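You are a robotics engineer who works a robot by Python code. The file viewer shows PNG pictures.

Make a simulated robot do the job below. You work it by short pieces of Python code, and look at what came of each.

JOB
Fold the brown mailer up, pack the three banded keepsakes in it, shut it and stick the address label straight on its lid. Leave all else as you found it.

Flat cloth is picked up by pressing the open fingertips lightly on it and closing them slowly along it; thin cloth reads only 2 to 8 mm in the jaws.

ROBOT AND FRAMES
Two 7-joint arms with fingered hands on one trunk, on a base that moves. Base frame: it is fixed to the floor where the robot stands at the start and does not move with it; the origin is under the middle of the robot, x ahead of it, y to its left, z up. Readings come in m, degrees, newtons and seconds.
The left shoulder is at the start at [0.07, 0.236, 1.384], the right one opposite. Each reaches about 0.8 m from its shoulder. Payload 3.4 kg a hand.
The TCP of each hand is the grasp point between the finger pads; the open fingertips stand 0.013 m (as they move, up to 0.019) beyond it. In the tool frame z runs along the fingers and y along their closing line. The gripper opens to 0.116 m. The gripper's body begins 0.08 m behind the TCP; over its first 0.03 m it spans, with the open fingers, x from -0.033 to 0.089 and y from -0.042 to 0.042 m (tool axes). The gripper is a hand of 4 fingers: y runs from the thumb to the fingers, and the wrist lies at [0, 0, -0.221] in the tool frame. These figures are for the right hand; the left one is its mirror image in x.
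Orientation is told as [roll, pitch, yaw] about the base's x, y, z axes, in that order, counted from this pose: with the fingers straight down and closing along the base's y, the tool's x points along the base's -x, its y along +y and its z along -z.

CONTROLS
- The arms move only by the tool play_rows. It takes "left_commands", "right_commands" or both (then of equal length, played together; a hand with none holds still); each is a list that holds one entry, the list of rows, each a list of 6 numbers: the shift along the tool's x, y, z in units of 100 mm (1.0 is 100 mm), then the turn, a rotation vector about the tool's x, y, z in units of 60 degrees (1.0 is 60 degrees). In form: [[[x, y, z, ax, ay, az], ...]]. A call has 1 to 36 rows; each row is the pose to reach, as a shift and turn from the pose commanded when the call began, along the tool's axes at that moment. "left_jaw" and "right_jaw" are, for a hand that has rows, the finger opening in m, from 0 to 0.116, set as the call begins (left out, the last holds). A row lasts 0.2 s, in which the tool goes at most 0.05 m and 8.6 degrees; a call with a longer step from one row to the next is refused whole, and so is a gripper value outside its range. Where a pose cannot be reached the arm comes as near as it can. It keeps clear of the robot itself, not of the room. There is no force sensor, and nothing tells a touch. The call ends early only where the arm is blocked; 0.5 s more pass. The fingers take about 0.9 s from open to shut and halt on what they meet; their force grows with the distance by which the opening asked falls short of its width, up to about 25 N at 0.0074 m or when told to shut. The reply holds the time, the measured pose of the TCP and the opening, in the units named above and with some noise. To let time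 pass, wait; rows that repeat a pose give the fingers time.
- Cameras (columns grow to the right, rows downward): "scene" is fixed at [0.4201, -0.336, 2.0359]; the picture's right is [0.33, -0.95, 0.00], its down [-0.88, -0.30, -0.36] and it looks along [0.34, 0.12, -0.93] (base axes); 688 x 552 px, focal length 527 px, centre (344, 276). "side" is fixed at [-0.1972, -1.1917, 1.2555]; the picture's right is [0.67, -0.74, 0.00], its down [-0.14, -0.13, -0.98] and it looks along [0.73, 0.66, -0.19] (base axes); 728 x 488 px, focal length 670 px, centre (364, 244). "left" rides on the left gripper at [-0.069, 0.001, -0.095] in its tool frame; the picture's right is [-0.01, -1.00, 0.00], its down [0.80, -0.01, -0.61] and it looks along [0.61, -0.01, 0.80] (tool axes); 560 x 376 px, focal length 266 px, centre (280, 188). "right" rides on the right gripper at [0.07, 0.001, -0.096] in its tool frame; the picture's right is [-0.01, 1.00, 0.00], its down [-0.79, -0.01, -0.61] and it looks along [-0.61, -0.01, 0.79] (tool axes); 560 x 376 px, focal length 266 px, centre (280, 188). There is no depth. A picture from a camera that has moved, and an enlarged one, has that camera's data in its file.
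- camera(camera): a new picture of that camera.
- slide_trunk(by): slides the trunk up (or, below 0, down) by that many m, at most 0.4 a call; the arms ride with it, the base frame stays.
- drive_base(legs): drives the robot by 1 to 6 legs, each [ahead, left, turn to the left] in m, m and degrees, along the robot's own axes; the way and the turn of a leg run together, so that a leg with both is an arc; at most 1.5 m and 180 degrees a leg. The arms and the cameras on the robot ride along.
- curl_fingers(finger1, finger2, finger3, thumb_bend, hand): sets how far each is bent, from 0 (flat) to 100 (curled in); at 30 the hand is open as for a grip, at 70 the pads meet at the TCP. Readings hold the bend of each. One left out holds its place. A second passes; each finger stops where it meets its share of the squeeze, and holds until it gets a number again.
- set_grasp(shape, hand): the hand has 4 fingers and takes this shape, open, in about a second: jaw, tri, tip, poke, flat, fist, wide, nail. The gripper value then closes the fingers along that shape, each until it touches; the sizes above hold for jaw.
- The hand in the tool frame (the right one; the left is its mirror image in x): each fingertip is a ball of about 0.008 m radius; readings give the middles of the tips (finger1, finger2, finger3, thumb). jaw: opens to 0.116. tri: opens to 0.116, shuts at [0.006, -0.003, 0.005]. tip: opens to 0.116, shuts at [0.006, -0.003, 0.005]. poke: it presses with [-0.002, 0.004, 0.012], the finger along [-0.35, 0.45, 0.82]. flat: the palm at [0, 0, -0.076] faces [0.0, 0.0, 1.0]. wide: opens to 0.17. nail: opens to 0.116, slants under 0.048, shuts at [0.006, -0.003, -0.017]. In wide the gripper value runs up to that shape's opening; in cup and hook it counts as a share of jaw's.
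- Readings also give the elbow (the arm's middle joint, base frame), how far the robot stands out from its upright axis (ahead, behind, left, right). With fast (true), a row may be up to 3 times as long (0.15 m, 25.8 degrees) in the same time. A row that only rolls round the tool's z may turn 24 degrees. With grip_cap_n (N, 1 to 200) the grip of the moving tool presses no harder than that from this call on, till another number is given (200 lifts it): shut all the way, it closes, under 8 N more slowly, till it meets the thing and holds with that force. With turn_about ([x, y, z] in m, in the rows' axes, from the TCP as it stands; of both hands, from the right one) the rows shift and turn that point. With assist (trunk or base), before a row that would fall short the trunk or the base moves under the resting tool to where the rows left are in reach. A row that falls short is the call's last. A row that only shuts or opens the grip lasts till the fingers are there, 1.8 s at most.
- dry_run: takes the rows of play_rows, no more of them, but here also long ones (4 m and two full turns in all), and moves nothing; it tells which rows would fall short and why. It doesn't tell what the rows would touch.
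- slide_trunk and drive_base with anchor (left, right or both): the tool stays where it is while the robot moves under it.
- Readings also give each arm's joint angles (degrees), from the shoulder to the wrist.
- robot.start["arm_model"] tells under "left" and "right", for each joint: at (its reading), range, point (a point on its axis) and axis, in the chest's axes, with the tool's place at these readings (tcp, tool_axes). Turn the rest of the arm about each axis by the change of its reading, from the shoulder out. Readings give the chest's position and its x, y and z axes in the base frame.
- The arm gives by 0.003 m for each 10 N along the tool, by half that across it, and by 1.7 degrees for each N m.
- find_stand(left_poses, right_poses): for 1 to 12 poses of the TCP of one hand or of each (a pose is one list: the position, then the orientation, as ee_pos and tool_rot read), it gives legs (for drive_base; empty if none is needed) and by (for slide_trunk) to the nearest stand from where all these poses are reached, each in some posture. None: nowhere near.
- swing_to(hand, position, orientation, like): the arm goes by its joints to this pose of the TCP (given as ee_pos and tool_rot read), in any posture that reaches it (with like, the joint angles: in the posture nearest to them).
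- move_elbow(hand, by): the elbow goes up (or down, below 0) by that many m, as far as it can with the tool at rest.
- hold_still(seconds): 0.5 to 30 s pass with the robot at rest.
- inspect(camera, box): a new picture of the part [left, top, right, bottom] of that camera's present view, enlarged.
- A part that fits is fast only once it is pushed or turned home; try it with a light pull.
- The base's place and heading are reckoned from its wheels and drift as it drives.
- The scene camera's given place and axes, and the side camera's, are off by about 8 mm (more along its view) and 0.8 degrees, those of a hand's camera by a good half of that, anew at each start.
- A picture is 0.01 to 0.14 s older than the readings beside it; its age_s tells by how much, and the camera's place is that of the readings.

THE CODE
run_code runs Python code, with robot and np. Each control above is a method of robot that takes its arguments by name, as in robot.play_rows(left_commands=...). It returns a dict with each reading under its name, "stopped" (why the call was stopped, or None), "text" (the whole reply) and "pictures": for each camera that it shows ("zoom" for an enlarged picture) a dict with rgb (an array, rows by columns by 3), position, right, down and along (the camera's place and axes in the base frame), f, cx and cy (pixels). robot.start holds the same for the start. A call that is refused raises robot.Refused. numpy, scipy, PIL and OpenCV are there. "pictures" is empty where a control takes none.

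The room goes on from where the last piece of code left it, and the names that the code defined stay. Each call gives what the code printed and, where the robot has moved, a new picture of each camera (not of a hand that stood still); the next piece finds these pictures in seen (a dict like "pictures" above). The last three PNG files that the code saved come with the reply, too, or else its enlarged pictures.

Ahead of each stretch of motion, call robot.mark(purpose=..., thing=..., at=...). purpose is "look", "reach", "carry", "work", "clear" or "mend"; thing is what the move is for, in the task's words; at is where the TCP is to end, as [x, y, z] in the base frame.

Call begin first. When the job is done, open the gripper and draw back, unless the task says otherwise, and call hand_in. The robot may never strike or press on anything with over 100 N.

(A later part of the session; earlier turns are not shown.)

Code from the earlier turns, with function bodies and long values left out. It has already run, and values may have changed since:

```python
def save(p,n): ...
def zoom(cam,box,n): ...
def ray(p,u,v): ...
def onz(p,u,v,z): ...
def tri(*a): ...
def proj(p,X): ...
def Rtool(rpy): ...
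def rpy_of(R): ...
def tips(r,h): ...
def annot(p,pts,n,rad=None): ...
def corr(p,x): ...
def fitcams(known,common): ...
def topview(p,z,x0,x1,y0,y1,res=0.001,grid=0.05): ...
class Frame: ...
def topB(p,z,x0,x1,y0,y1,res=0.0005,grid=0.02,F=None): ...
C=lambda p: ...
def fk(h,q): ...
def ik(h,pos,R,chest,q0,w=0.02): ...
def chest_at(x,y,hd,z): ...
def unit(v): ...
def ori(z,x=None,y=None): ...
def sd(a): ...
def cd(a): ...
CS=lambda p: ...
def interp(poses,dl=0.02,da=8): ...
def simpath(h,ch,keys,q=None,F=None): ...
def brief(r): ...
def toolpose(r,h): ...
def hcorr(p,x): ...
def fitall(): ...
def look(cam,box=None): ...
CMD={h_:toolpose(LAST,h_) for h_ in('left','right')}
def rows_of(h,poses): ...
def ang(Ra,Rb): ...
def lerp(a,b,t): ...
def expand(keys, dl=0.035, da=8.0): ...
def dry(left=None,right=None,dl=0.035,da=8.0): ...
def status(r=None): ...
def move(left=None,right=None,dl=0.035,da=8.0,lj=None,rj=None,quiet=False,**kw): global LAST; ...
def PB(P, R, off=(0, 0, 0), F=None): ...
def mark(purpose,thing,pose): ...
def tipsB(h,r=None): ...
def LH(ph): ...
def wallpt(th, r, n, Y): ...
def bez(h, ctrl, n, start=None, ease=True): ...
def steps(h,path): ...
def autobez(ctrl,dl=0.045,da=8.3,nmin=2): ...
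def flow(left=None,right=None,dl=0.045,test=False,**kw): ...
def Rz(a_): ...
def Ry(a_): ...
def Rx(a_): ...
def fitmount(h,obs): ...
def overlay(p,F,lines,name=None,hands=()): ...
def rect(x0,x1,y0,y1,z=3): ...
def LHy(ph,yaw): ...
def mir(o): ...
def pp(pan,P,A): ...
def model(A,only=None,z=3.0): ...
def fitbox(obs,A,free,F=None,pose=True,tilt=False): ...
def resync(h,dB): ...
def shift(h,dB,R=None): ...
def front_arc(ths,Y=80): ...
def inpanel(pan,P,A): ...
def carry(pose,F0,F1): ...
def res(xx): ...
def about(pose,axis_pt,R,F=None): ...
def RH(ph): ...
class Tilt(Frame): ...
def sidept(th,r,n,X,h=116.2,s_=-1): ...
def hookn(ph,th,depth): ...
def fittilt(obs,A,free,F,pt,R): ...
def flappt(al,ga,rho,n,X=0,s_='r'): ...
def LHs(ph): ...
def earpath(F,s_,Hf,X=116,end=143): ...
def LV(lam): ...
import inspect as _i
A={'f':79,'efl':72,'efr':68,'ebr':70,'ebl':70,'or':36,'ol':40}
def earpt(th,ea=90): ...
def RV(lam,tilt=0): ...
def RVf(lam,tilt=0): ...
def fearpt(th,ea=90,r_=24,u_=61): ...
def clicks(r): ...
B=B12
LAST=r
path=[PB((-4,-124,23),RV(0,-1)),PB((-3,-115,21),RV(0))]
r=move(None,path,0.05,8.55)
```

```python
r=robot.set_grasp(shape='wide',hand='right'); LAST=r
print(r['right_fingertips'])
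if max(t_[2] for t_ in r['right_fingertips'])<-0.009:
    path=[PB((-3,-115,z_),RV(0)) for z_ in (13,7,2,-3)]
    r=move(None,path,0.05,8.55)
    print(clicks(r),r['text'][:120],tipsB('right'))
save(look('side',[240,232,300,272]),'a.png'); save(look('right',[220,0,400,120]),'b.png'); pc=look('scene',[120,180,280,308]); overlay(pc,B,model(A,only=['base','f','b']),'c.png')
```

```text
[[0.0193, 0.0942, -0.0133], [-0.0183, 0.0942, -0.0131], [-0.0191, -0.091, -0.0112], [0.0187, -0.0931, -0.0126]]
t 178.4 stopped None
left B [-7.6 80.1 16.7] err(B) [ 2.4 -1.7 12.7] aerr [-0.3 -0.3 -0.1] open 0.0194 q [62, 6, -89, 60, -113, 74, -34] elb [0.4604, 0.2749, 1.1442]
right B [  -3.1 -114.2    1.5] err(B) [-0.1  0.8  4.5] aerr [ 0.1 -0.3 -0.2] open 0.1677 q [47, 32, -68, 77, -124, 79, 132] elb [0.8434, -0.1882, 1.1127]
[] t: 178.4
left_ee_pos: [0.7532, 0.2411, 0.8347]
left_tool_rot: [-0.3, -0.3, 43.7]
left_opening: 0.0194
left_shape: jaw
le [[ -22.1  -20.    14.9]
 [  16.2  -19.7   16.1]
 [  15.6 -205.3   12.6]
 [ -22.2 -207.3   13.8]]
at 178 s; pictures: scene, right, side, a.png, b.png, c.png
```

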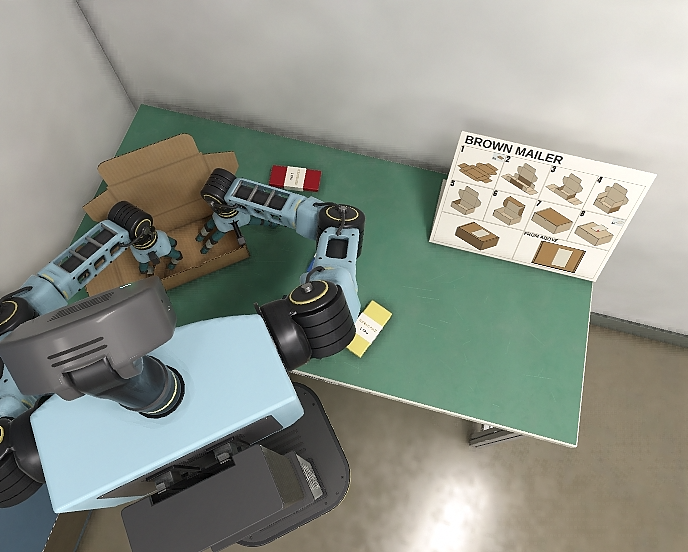

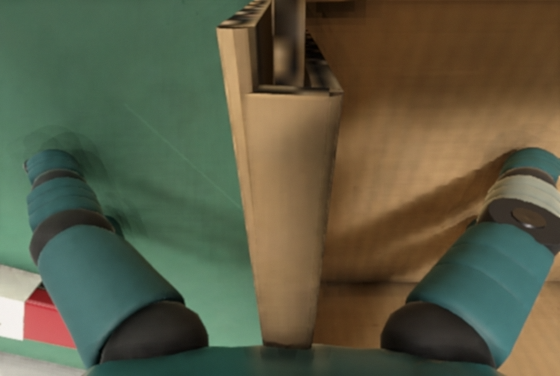

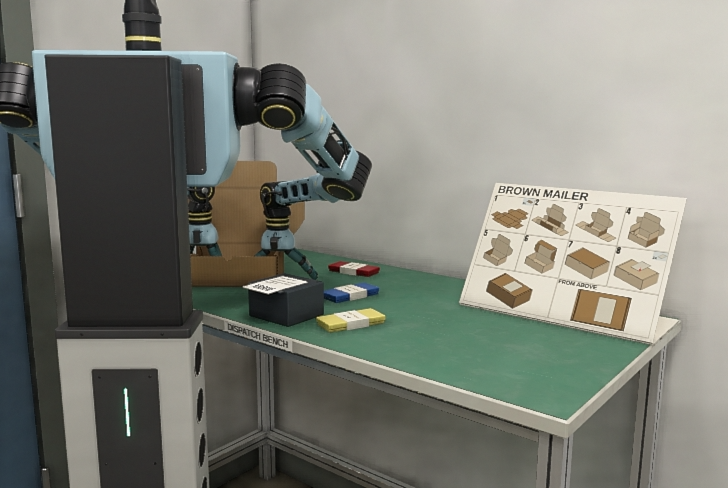

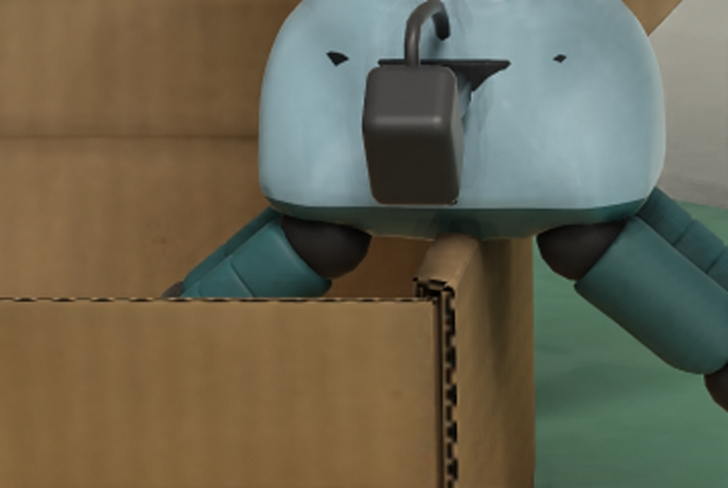

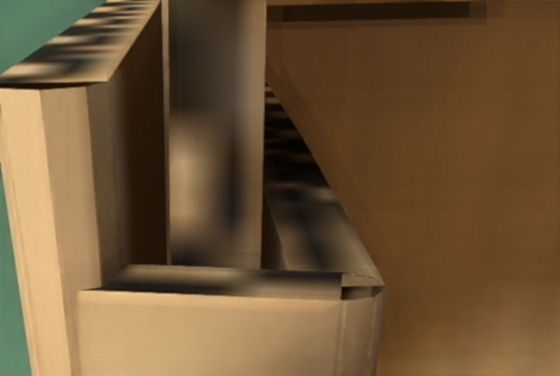

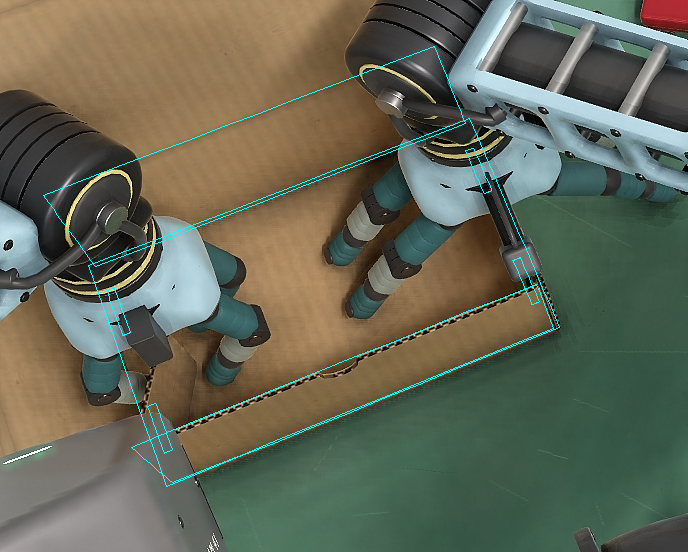

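```python
path=[PB((-3,-115,z_),RV(0)) for z_ in (-8,-12)]
r=move(None,path,0.05,8.55)
print(clicks(r),tipsB('right')); print(r['text'])
save(look('side',[240,232,300,272]),'a.png'); save(look('right',[220,0,400,120]),'b.png'); pc=look('scene',[120,180,280,308]); overlay(pc,B,model(A,only=['base','f','b']),'c.png')
```

```text
t 179.1 stopped None
left B [-7.8 80.5 16.7] err(B) [ 2.2 -1.3 12.7] aerr [-0.6 -0.5 -0.2] open 0.0195 q [62, 6, -89, 60, -113, 74, -34] elb [0.4604, 0.2749, 1.1442]
right B [  -1.9 -114.     2. ] err(B) [ 1.1  1.  14. ] aerr [ 0.3 -0.5 -0.2] open 0.1677 q [47, 32, -68, 76, -124, 78, 132] elb [0.8438, -0.188, 1.1108]
[] [[ -21.   -19.8   15.6]
 [  17.3  -19.5   17. ]
 [  16.8 -205.1   12.9]
 [ -21.  -207.1   13.9]]
t: 179.1
left_ee_pos: [0.7528, 0.2413, 0.8347]
left_tool_rot: [-0.6, -0.5, 43.6]
left_opening: 0.0195
left_shape: jaw
left_bend: [67.0, 66.0, 68.0, 65.0]
left_fingertips: [[-0.0185, 0.0138, 0.003], [0.0193, 0.0144, 0.0023], [0.0196, -0.013, 0.0017], [-0.0187, -0.0112, 0.0018]]
left_joint angles: [62.1, 6.3, -89.3, 60.0, -113.4, 73.9, -34.5]
left_elbow: [0.4604, 0.2749, 1.1442]
right_ee_pos: [0.8919, 0.1053, 0.82]
right_tool_rot: [0.3, -0.5, 43.7]
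right_opening: 0.1677
right_shape: wide
right_bend: [0.0, 0.0, 1.0, 4.0]
right_fingertips: [[0.0193, 0.0942, -0.0133], [-0.019, 0.0946, -0.0143], [-0.0191, -0.091, -0.0112], [0.0187, -0.0931, -0.0126]]
right_joint angles: [46.6, 32.2, -67.5, 76.3, -124.2, 78.3, 131.5]
right_elbow: [0.8438, -0.188, 1.1108]
right joints allow a turn about the tool's z of: [60.0, -310.0]
trunk travel left (down, up): [-0.781, 0.159]
robot x, y, heading: [0.4095, -0.1131, 44.9]
stands out: [0.588, 0.263, 0.303, 0.434]
chest position: [0.4054, -0.1142, 1.2742]
chest axes: [[0.7089, 0.7053, 0.0031], [-0.7053, 0.7089, -0.0006], [-0.0026, -0.0018, 1.0]]
at 179 s; pictures: scene, side, a.png, b.png, c.png
```

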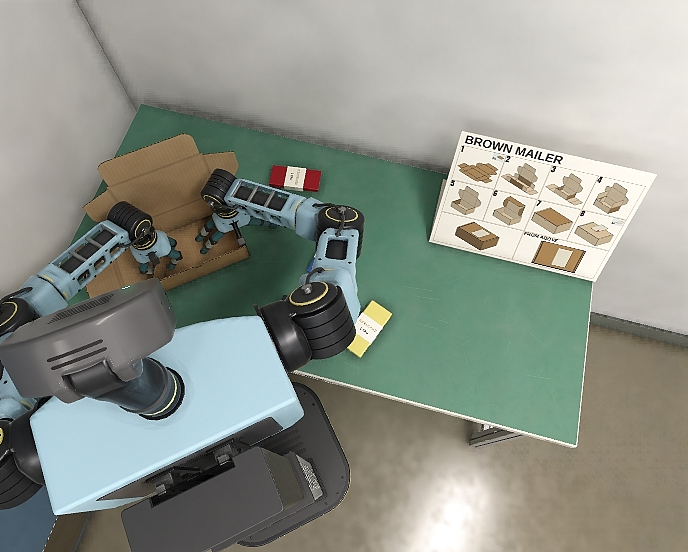

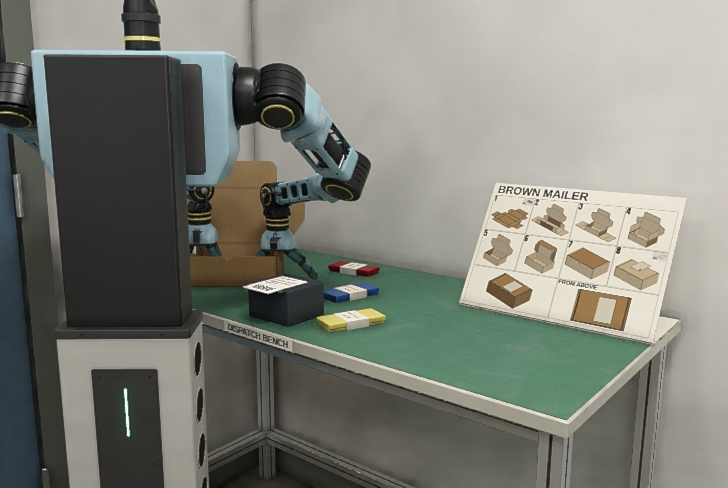

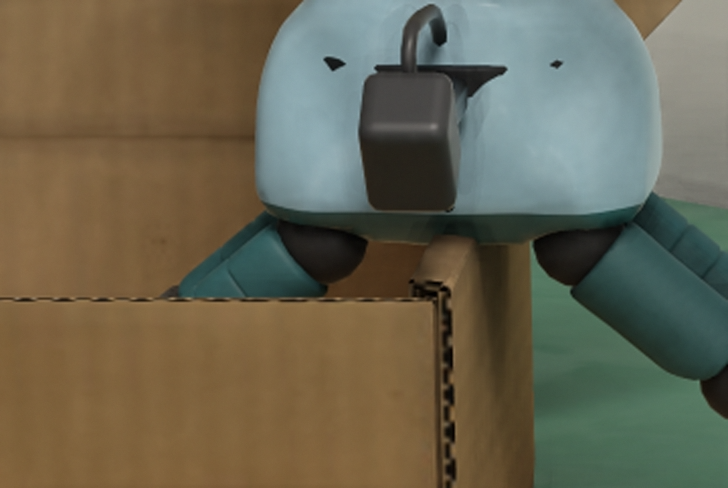

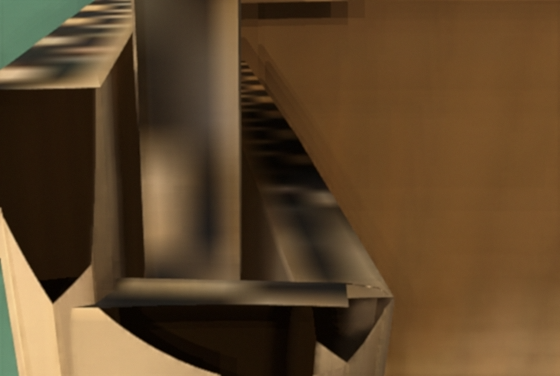

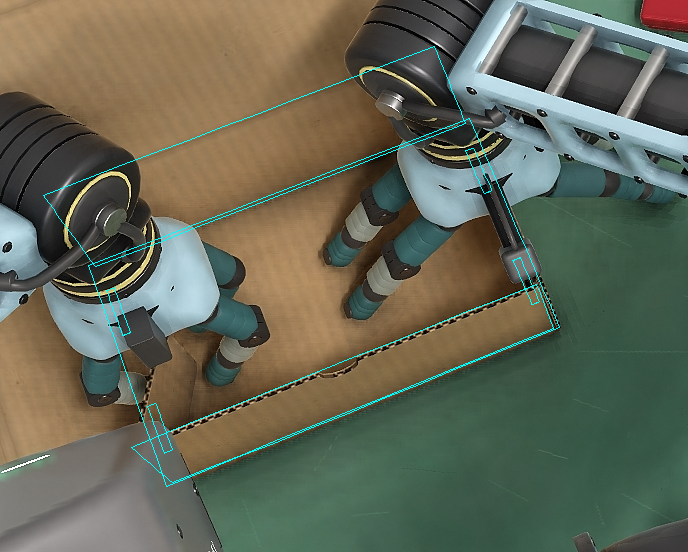

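```python
rp=[PB((-3,-115,z_),RV(0)) for z_ in (-3,6,14,22)]
lp=[PB(q_,LV(l_)) for q_,l_ in [((-10,82,13),0),((-6,83,22),1),((-2,92,31),3),((0,103,38),5)]]
mark('clear','top of the right side wall of the brown mailer',rp[-1])
r=move(lp,rp,0.05,8.55)
print(clicks(r),tipsB('right'),tipsB('left'))
save(look('side',[240,232,300,272]),'a.png'); save(look('right',[220,0,400,120]),'b.png'); pc=look('scene',[120,180,280,308]); overlay(pc,B,model(A,only=['base','f','b']),'c.png')
```

```text
t 181.3 stopped None
left B [  0.4 101.6  38.5] err(B) [ 0.4 -1.4  0.5] aerr [-0.4 -0.1 -0.2] open 0.022 q [64, 14, -90, 73, -117, 74, -29] elb [0.4363, 0.3075, 1.1581]
right B [  -3.  -113.3   20.6] err(B) [ 0.   1.7 -1.4] aerr [-0.1  0.  -0.3] open 0.1677 q [48, 34, -67, 82, -123, 82, 134] elb [0.8502, -0.1957, 1.1184]
[] [[ -21.8  -19.    33.7]
 [  16.5  -18.8   34.7]
 [  15.7 -204.4   32. ]
 [ -22.2 -206.3   33.4]] [[ 20.4 119.8  35.6]
 [-17.9 119.7  32.5]
 [-18.2  82.3  32.6]
 [ 20.1  81.8  35.3]]
at 181 s; pictures: scene, right, left, side, a.png, b.png, c.png
```

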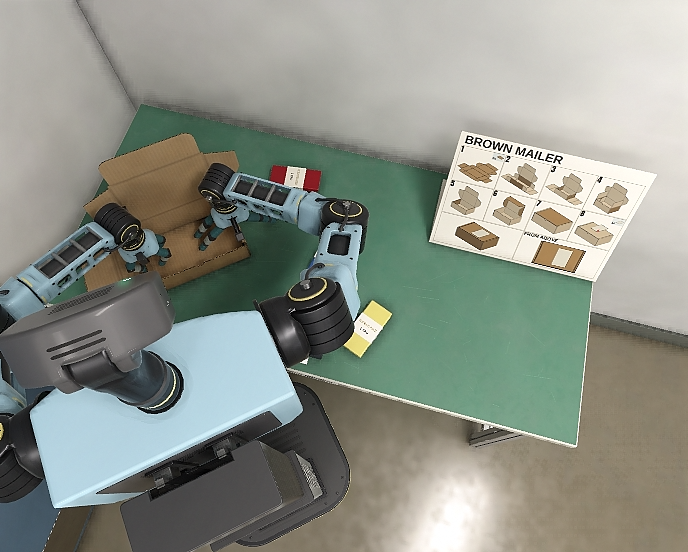

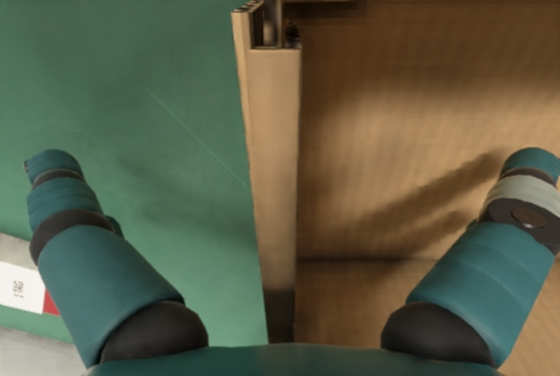

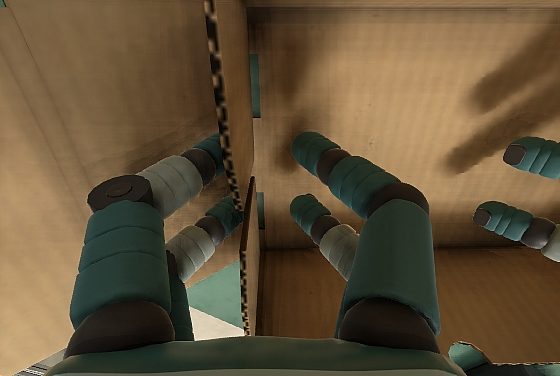

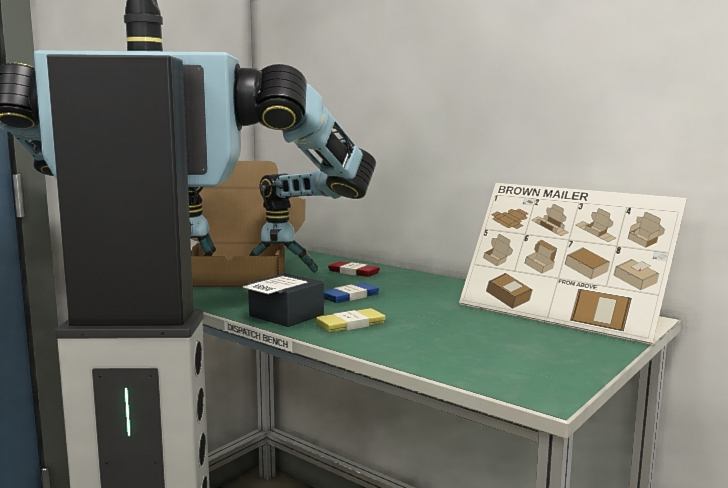

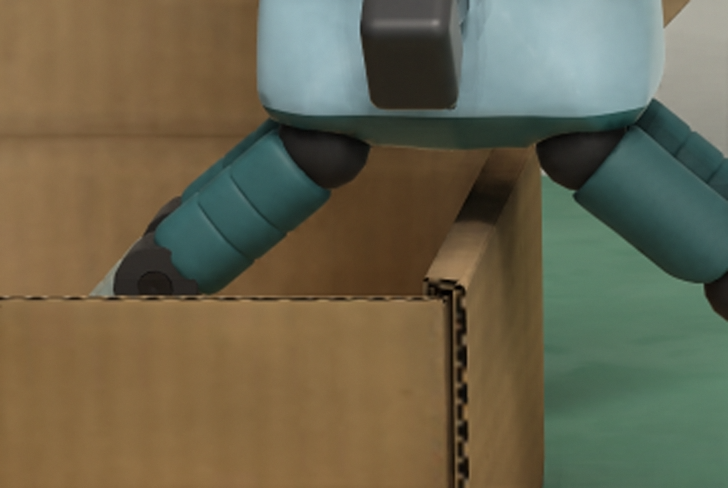

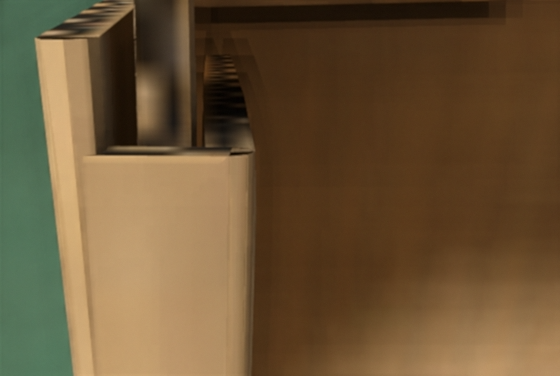

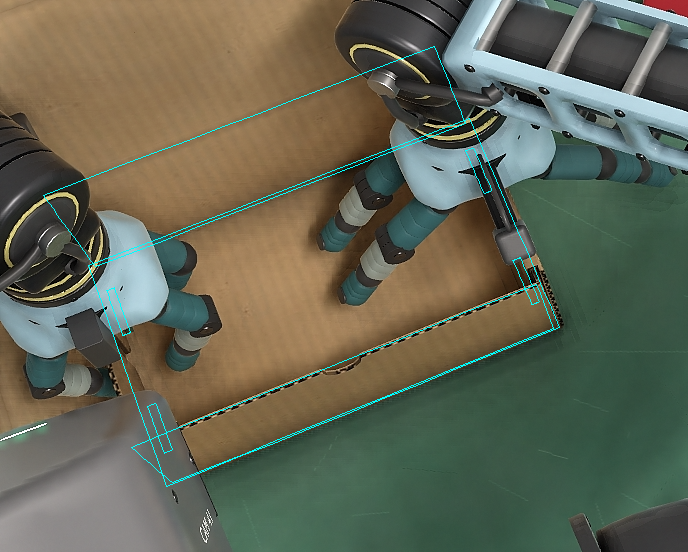

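```python
B=Frame(B.o+B.R@np.array([0.001,-0.0022,0]),B.yaw+0.2)
mark('work','right side wall of the brown mailer, pressed home',PB((-3,-115,-11),RV(0)))
r=move([PB((0,105,38),LV(5))],[PB((-3,-115,8),RV(0))],0.05,8.55,lj=0.0,quiet=True)
print(clicks(r),LAST['left_bend'],tipsB('left'))
lp=[PB((0,105,z_),LV(5)) for z_ in (35,31,28,27)]
rp=[PB((-3,-115,z_),RV(0)) for z_ in (2,-2,-7,-11)]
r=move(lp,rp,0.05,8.55)
print(clicks(r),LAST['left_bend'],tipsB('right'),tipsB('left'))
save(look('side',[240,232,300,272]),'a.png'); save(look('left'),'b.png'); pc=look('scene',[120,180,280,308]); overlay(pc,B,model(dict(A,f=90,b=90),only=['base','f','b']),'c.png')
```

```text
[] [67.0, 66.0, 68.0, 69.0] [[ 19.1 116.   34.6]
 [-18.8 116.8  32.2]
 [-18.4  92.6  31.8]
 [ 19.1  94.1  35.1]]
t 183.4 stopped None
left B [ -0.3 102.5  35.1] err(B) [-0.3 -2.5  8.1] aerr [-0.3 -0.4  0.1] open 0.0 q [64, 13, -90, 71, -117, 73, -29] elb [0.4411, 0.3013, 1.1561]
right B [  -3.8 -112.9   -0.8] err(B) [-0.8  2.1 10.2] aerr [ 0.1 -0.3 -0. ] open 0.1677 q [47, 32, -68, 76, -124, 78, 131] elb [0.8452, -0.1872, 1.1156]
[] [70.0, 70.0, 72.0, 71.0] [[ -23.2  -18.7   12.6]
 [  15.1  -18.3   13.8]
 [  15.2 -203.9   10.3]
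 [ -22.6 -206.    11.5]] [[ 19.4 110.7  32.5]
 [-19.1 110.6  29.3]
 [-18.9  98.8  29.1]
 [ 19.   98.3  34.3]]
at 183 s; pictures: scene, right, left, side, a.png, b.png, c.png
```

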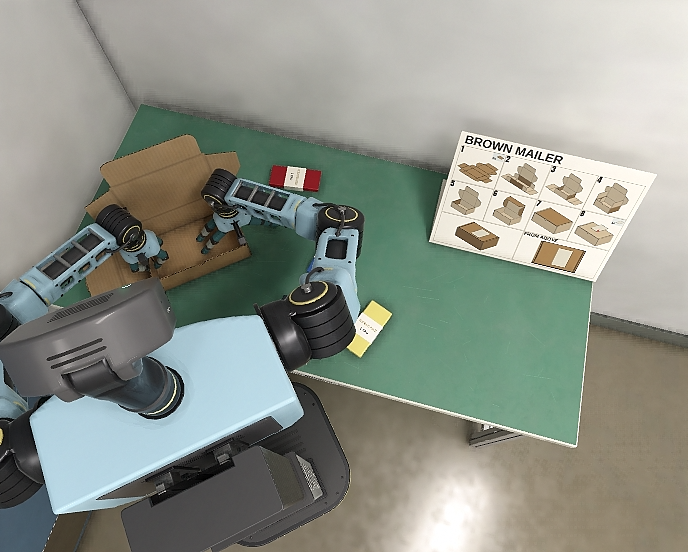

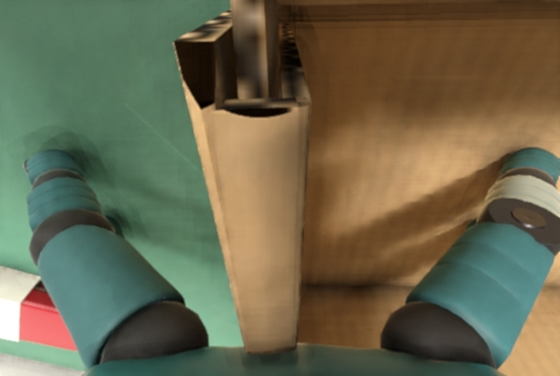

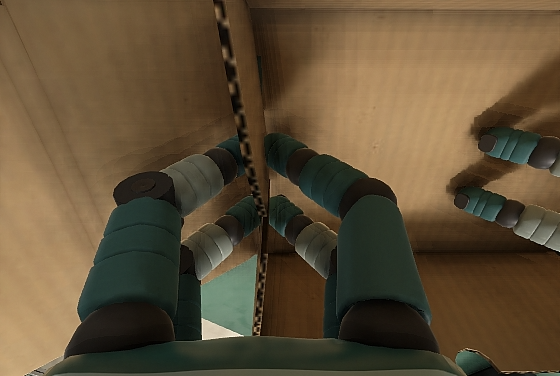

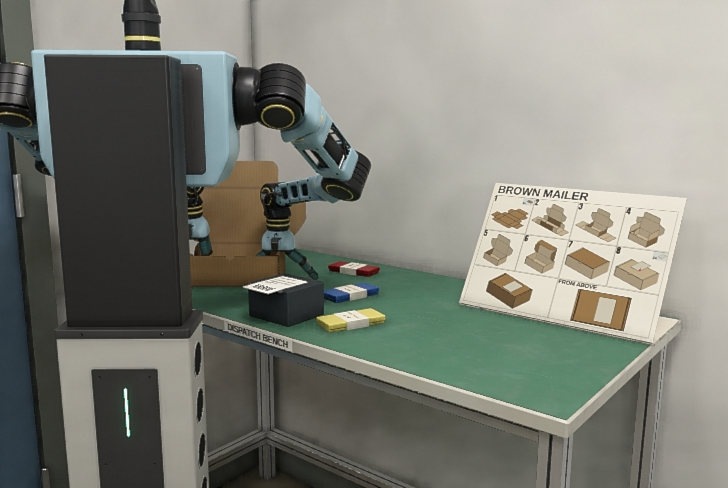

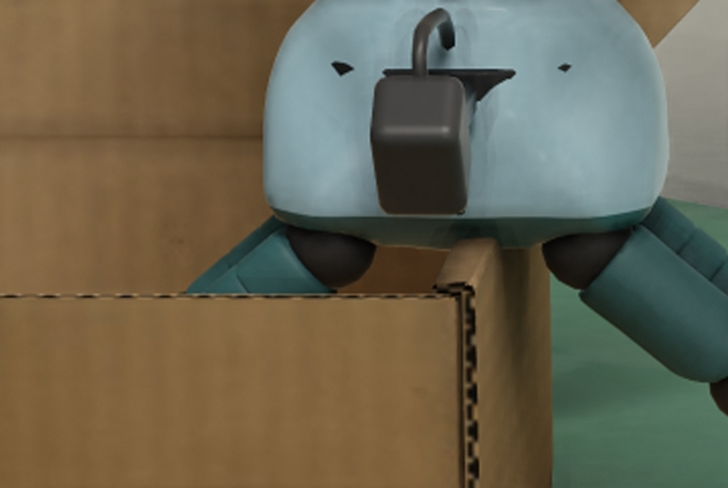

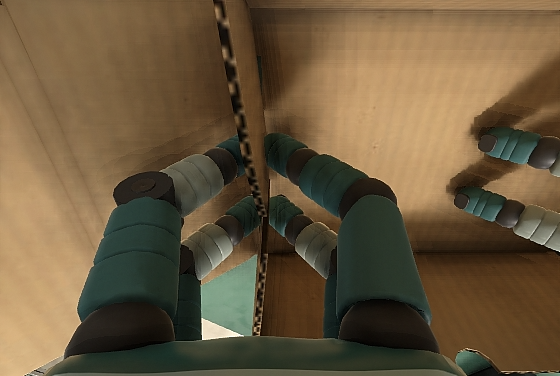

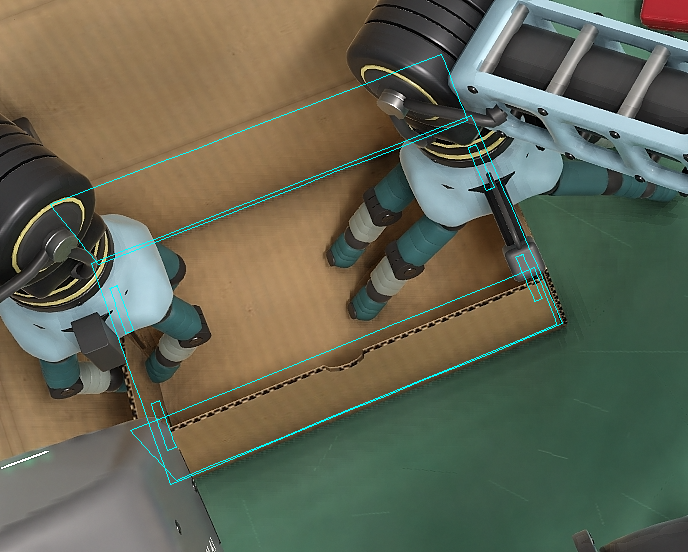

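```python
B=Frame(B.o+B.R@np.array([0.0,-0.0022,0]),B.yaw); A.update({'sr':90,'ir':90,'f':85,'b':85,'efr':90,'ebr':90})
mark('reach','right side wall of the brown mailer, to hold the box',PB((-3,-116,23),RV(0)))
move([shift('left',(0,0,6)),shift('left',(0,0,9))],[PB((-3,-114.5,12),RV(0)),PB((-3,-116,23),RV(0))],0.05,8.55,quiet=True)
r=move(None,[CMD['right']],0.05,8.55,rj=0.0)
print(LAST['right_bend'],tipsB('right'))
mark('clear','left ears of the brown mailer',PB((-10,110,110),LV(0)))
r=robot.curl_fingers(finger1=67,finger2=67,finger3=38,thumb_bend=38,hand='left'); LAST=r
print(r['left_bend'],tipsB('left'))
pc=look('scene',[60,170,280,346]); overlay(pc,B,model(dict(A,efl=92,ebl=92)),'a.png'); pl=look('left'); overlay(pl,B,model(dict(A,efl=92,ebl=92)),'b.png',hands=('left',)); pr=look('right'); overlay(pr,B,model(A),'c.png',hands=('right',))
```

```text
t 190.9 stopped None
left B [ -0.  107.5  36.9] err(B) [-0.   0.3  0.9] aerr [-0.2 -0.   0.1] open 0.0 q [64, 14, -90, 73, -117, 74, -28] elb [0.4391, 0.3069, 1.1556]
right B [  -2.5 -116.2   22.8] err(B) [ 0.5 -0.2 -0.2] aerr [ 0.   0.1 -0. ] open 0.0074 q [48, 35, -66, 82, -123, 82, 132] elb [0.8511, -0.1979, 1.1229]
[65.0, 65.0, 66.0, 69.0] [[ -21.4 -100.6   17.7]
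 [  16.  -101.3   18.5]
 [  15.9 -129.9   18.1]
 [ -21.4 -126.1   17.7]]
[69.0, 67.0, 43.0, 38.0] [[ 19.2 117.8  34.6]
 [-19.2 120.7  31.9]
 [-18.9  60.4  28.4]
 [ 18.3  56.1  33.1]]
at 192 s; pictures: scene, right, left, side, a.png, b.png, c.png
```

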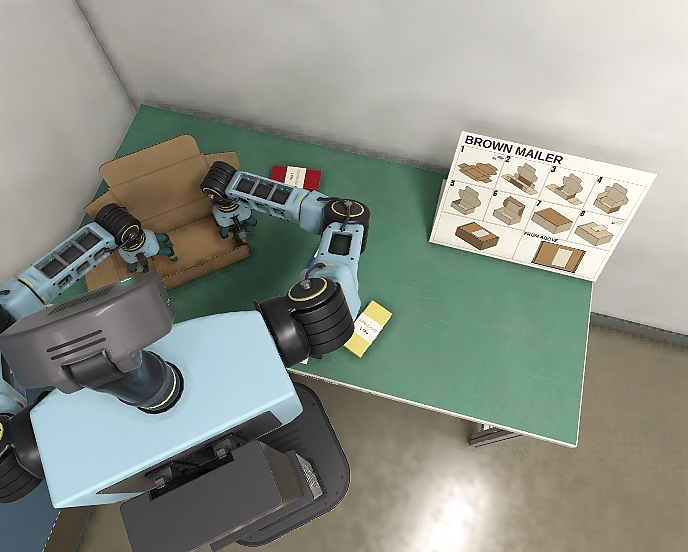

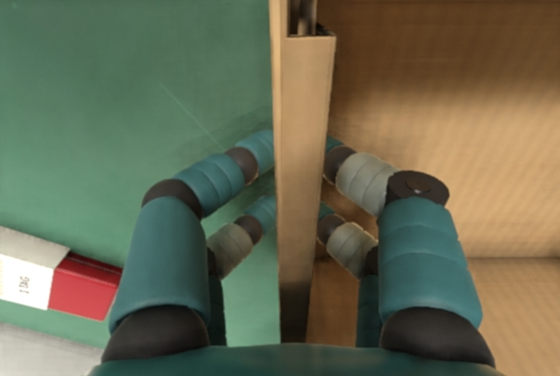

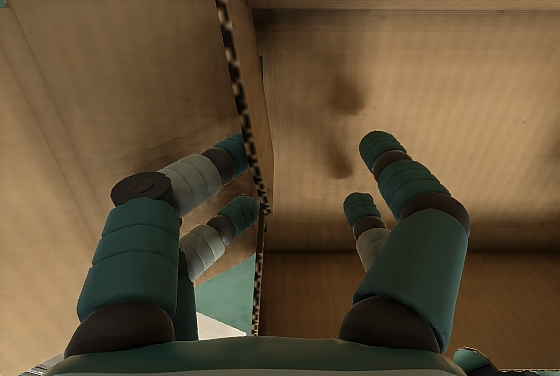

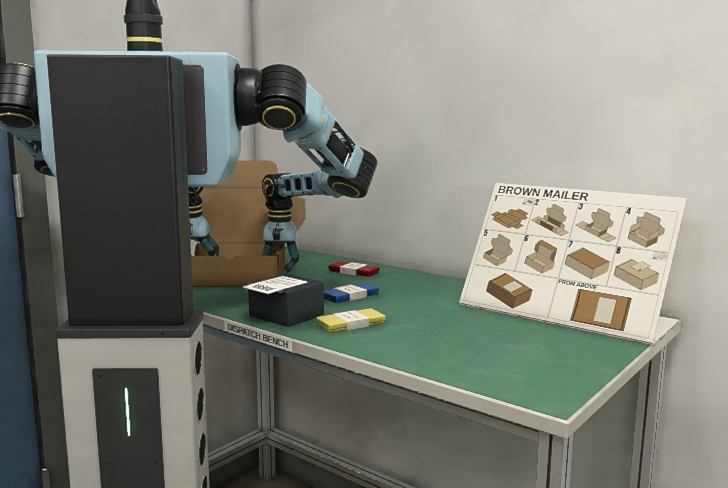

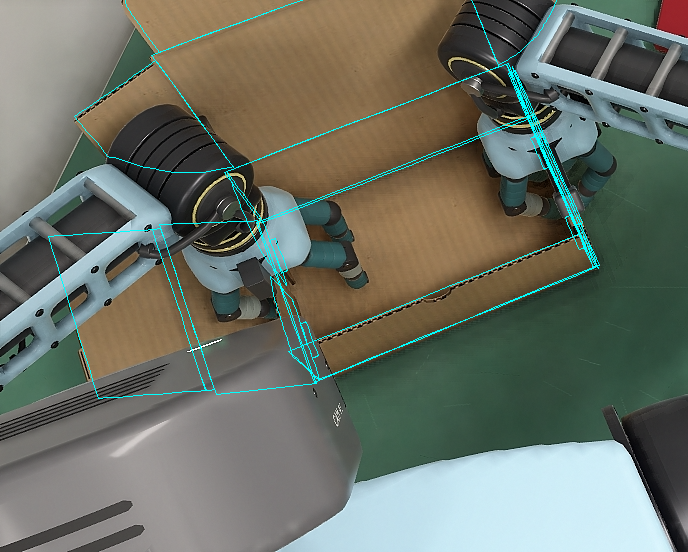

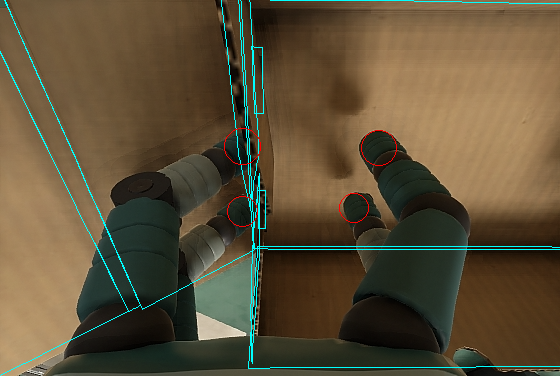

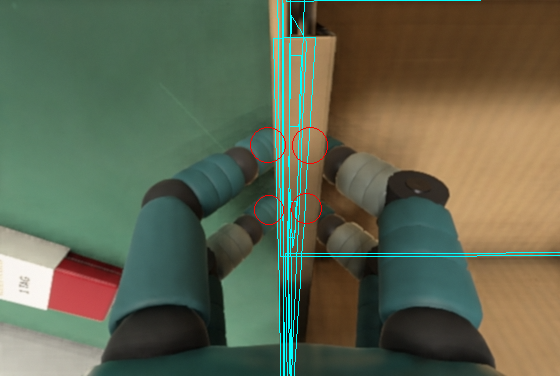

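```python
print(LAST['right_bend'],tipsB('right'))
def LT(t,lam=0): return Rx(-t)@LV(lam)
OIL=(0,-54,5)
Bs=B; dB=np.array([-0.090,-0.020,0])
rel=[(-3,54,52,4,0),(-7,54,78,2,0),(-10,56,106,1,1),(-10,72,130,0,5),(-10,104,146,0,10),(-10,140,154,0,15),(-10,177,157,0,20),(-10,212,155,0,24),(-10,242,148,0,25),(-10,264,134,0,25),(-10,276,116,0,25)]
n_=len(rel); lp=[]; rp=[]; r0=CMD['right']
for k_,(x_,y_,z_,l_,t_) in enumerate(rel):
    s_=np.clip((k_+1-1.5)/(n_-4.5),0,1); s_=3*s_**2-2*s_**3
    F_=Frame(Bs.o+Bs.R@dB*s_,Bs.yaw)
    lp.append(PB((x_,y_,z_),LT(t_,l_),OIL,F_)); rp.append(carry(r0,Bs,F_))
Bn=F_
print(steps('left',lp),steps('right',rp))
r=dry(lp,rp,0.05,8.55)
for q_ in lp[-5:]: print('wrist',(q_[0]-q_[1][:,2]*0.221).round(3))
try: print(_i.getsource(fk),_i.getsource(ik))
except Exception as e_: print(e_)
```

```text
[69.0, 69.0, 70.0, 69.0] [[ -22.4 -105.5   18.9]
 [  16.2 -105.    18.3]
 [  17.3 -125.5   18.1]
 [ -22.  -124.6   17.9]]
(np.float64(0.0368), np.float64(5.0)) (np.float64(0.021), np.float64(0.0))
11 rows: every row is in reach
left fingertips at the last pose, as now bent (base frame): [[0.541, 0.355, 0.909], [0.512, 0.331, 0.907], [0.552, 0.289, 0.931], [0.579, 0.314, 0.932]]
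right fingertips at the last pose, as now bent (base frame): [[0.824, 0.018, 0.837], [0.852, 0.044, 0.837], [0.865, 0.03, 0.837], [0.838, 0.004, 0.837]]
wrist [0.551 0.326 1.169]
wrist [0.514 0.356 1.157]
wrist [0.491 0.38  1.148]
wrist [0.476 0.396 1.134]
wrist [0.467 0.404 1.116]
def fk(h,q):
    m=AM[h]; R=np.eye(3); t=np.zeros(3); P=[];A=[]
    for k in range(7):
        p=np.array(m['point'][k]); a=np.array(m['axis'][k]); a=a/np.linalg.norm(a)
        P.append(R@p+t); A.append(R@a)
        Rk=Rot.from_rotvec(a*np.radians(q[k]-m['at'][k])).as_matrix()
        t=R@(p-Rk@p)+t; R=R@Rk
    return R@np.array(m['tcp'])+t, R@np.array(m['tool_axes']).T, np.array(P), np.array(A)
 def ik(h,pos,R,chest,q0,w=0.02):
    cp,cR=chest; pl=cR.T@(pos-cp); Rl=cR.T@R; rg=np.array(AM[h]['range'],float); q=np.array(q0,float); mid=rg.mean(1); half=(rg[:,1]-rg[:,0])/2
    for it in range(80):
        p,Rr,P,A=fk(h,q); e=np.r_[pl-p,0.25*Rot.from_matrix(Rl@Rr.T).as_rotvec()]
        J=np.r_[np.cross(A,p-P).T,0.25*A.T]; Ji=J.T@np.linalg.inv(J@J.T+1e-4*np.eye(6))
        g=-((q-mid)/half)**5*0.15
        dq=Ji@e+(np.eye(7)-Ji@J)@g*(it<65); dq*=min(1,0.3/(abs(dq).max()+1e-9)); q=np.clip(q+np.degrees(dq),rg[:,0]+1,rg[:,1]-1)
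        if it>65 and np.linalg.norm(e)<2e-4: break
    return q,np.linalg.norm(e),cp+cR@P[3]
at 192 s; pictures: scene, side
```

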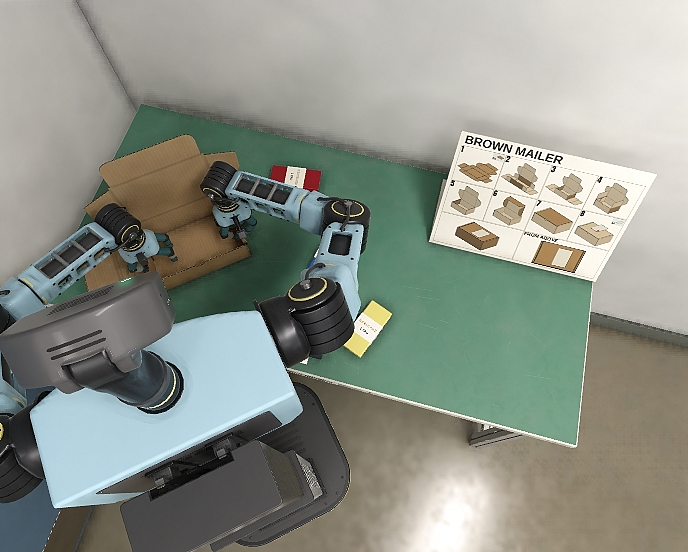

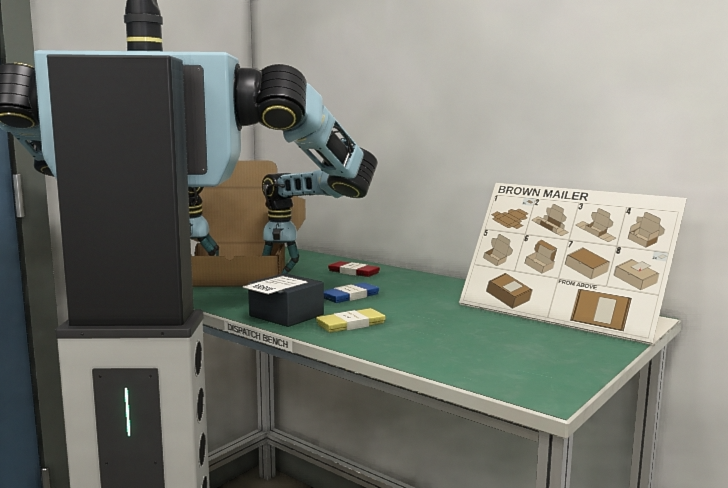

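```python
mark('reach','left side flap of the brown mailer, drawing the box nearer',lp[-1])
r=move(lp,rp,0.05,8.55,quiet=True); B=Bn; status()
print(LAST['left_bend'],tipsB('left'),tipsB('right')); A.update(efl=80,ebl=80)
pc=look('scene',[60,170,280,346]); overlay(pc,B,model(A),'a.png'); pl=look('left'); overlay(pl,B,model(A),'b.png',hands=('left',)); save(pl,'c.png')
```

```text
t 196.0 stopped None
left B [ -8.7 327.5  98.2] err(B) [1.3 0.5 0.5] aerr [-0.2  0.1  0.2] open 0.0517 q [51, 72, -74, 110, -86, 60, -61] elb [0.1784, 0.3467, 1.2105]
right B [  -3.7 -115.6   23.2] err(B) [-0.7  0.4  0.2] aerr [ 0.   0.1 -0. ] open 0.0058 q [38, 50, -66, 106, -125, 81, 142] elb [0.8539, -0.2745, 1.1275]
[67.0, 67.0, 38.0, 37.0] [[ 10.1 336.8  90.2]
 [-28.2 337.   88.4]
 [-27.9 276.1 117.2]
 [  9.4 276.1 116.1]] [[ -23.5 -105.2   19.5]
 [  15.1 -104.8   18.9]
 [  16.1 -125.3   18.7]
 [ -23.  -123.2   20. ]]
at 196 s; pictures: scene, right, left, side, a.png, b.png, c.png
```

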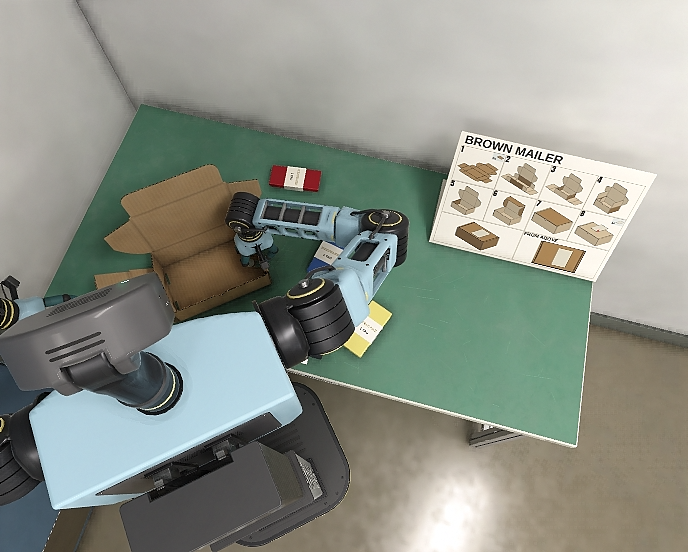

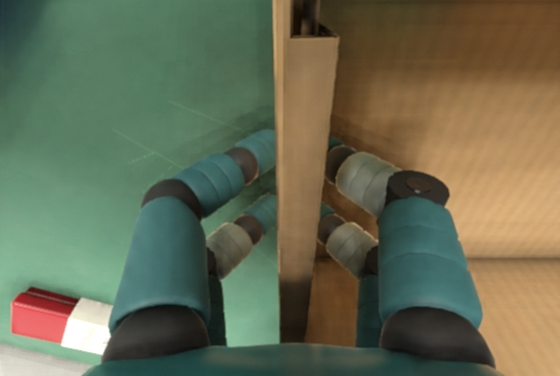

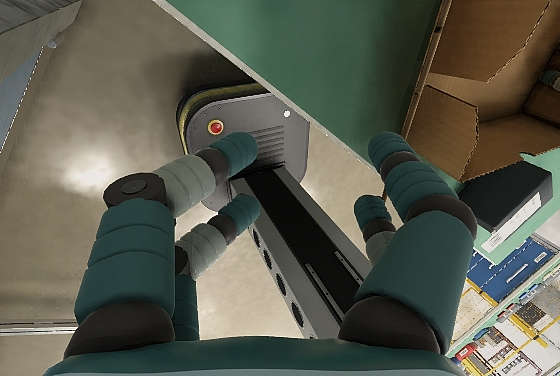

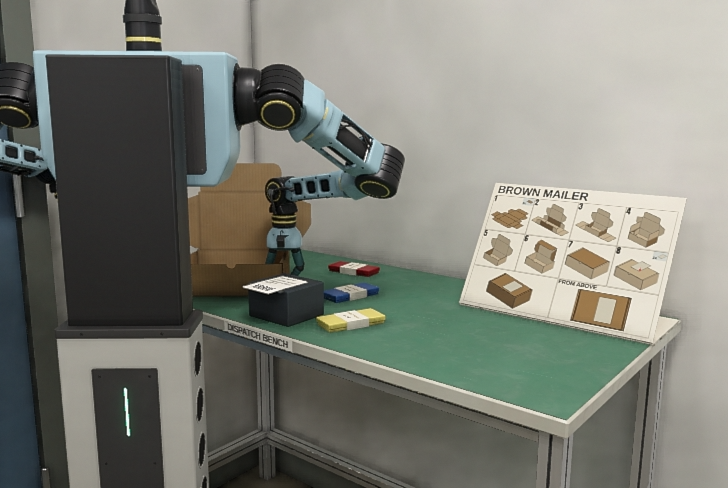

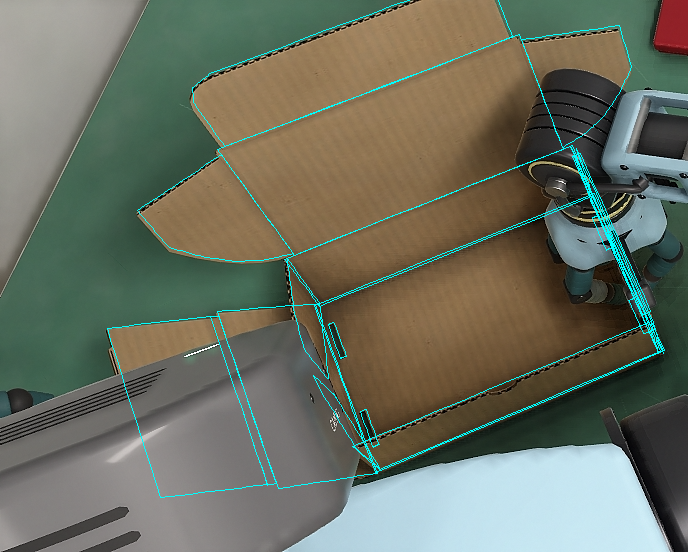

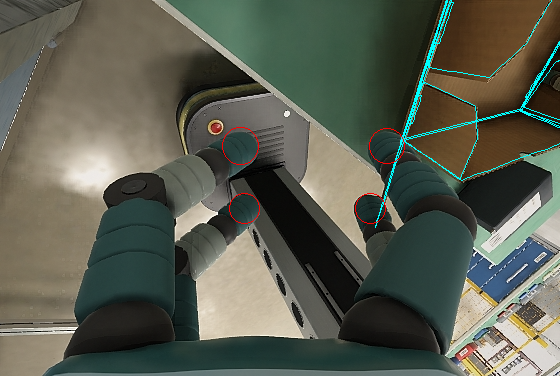

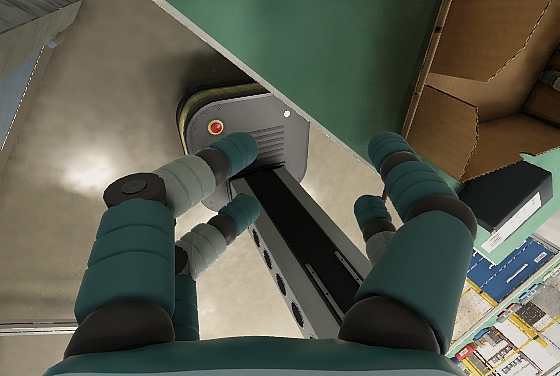

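```python
pts=[(-10,274,98),(-10,266,87),(-10,256,86),(-10,247,92),(-10,236,102),(-10,219,114.5),(-10,197,124.7),(-10,177.6,132.5),(-10,158.4,137.4),(-10,141.4,139),(-10,126.9,138.7)]
for ga,rho in [(15,51),(30,49),(45,48),(60,47),(75,46),(90,45)]:
    q_=flappt(91.5,ga,rho,10.3,-10,'l'); pts.append(tuple(q_))
pts[-1]=(-10,67.3,91.5)
path=[PB(q_,LT(25),OIL) for q_ in pts]
print(np.round(pts[-6:],1),steps('left',path))
r=dry(path,None,0.05,8.55)
if 'every row' in r['text']:
    mark('work','left side wall of the brown mailer',path[-1])
    r=move(path,None,0.05,8.55)
    print(clicks(r),LAST['left_bend'],tipsB('left'),tipsB('right'))
    A.update({'ol':91.5,'sl':72,'il':14},efl=92,ebl=92)
    pc=look('scene',[110,215,290,359]); overlay(pc,B,model(A),'a.png'); pl=look('left'); overlay(pl,B,model(A),'b.png',hands=('left',)); save(look('left',[160,0,400,161]),'c.png')
```

```text
[[-10.  111.6 138.4]
 [-10.   98.6 133.6]
 [-10.   86.9 126.6]
 [-10.   77.5 117.2]
 [-10.   70.8 106. ]
 [-10.   67.3  91.5]] (np.float64(0.0242), np.float64(0.0))
17 rows: every row is in reach
left fingertips at the last pose, as now bent (base frame): [[0.685, 0.207, 0.883], [0.657, 0.18, 0.882], [0.699, 0.137, 0.91], [0.726, 0.163, 0.91]]
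t 199.9 stopped None
left B [-10.8 116.4  74.3] err(B) [-0.8 -1.9  1.1] aerr [-0.3  0.1 -0. ] open 0.0521 q [52, 38, -80, 106, -110, 62, -28] elb [0.3241, 0.3385, 1.1351]
right B [  -4.7 -117.9   22.8] err(B) [-1.7 -1.9 -0.2] aerr [ 0.  0. -0.] open 0.0058 q [38, 50, -66, 106, -125, 81, 142] elb [0.8539, -0.2745, 1.1275]
[] [67.0, 67.0, 38.0, 38.0] [[  8.4 126.8  65.1]
 [-30.3 125.9  64.4]
 [-29.5  65.4  92.3]
 [  7.6  64.5  94.1]] [[ -24.5 -107.5   19.1]
 [  14.1 -107.1   18.5]
 [  15.1 -127.6   18.3]
 [ -23.4 -127.    18.3]]
at 200 s; pictures: scene, left, side, a.png, b.png, c.png
```

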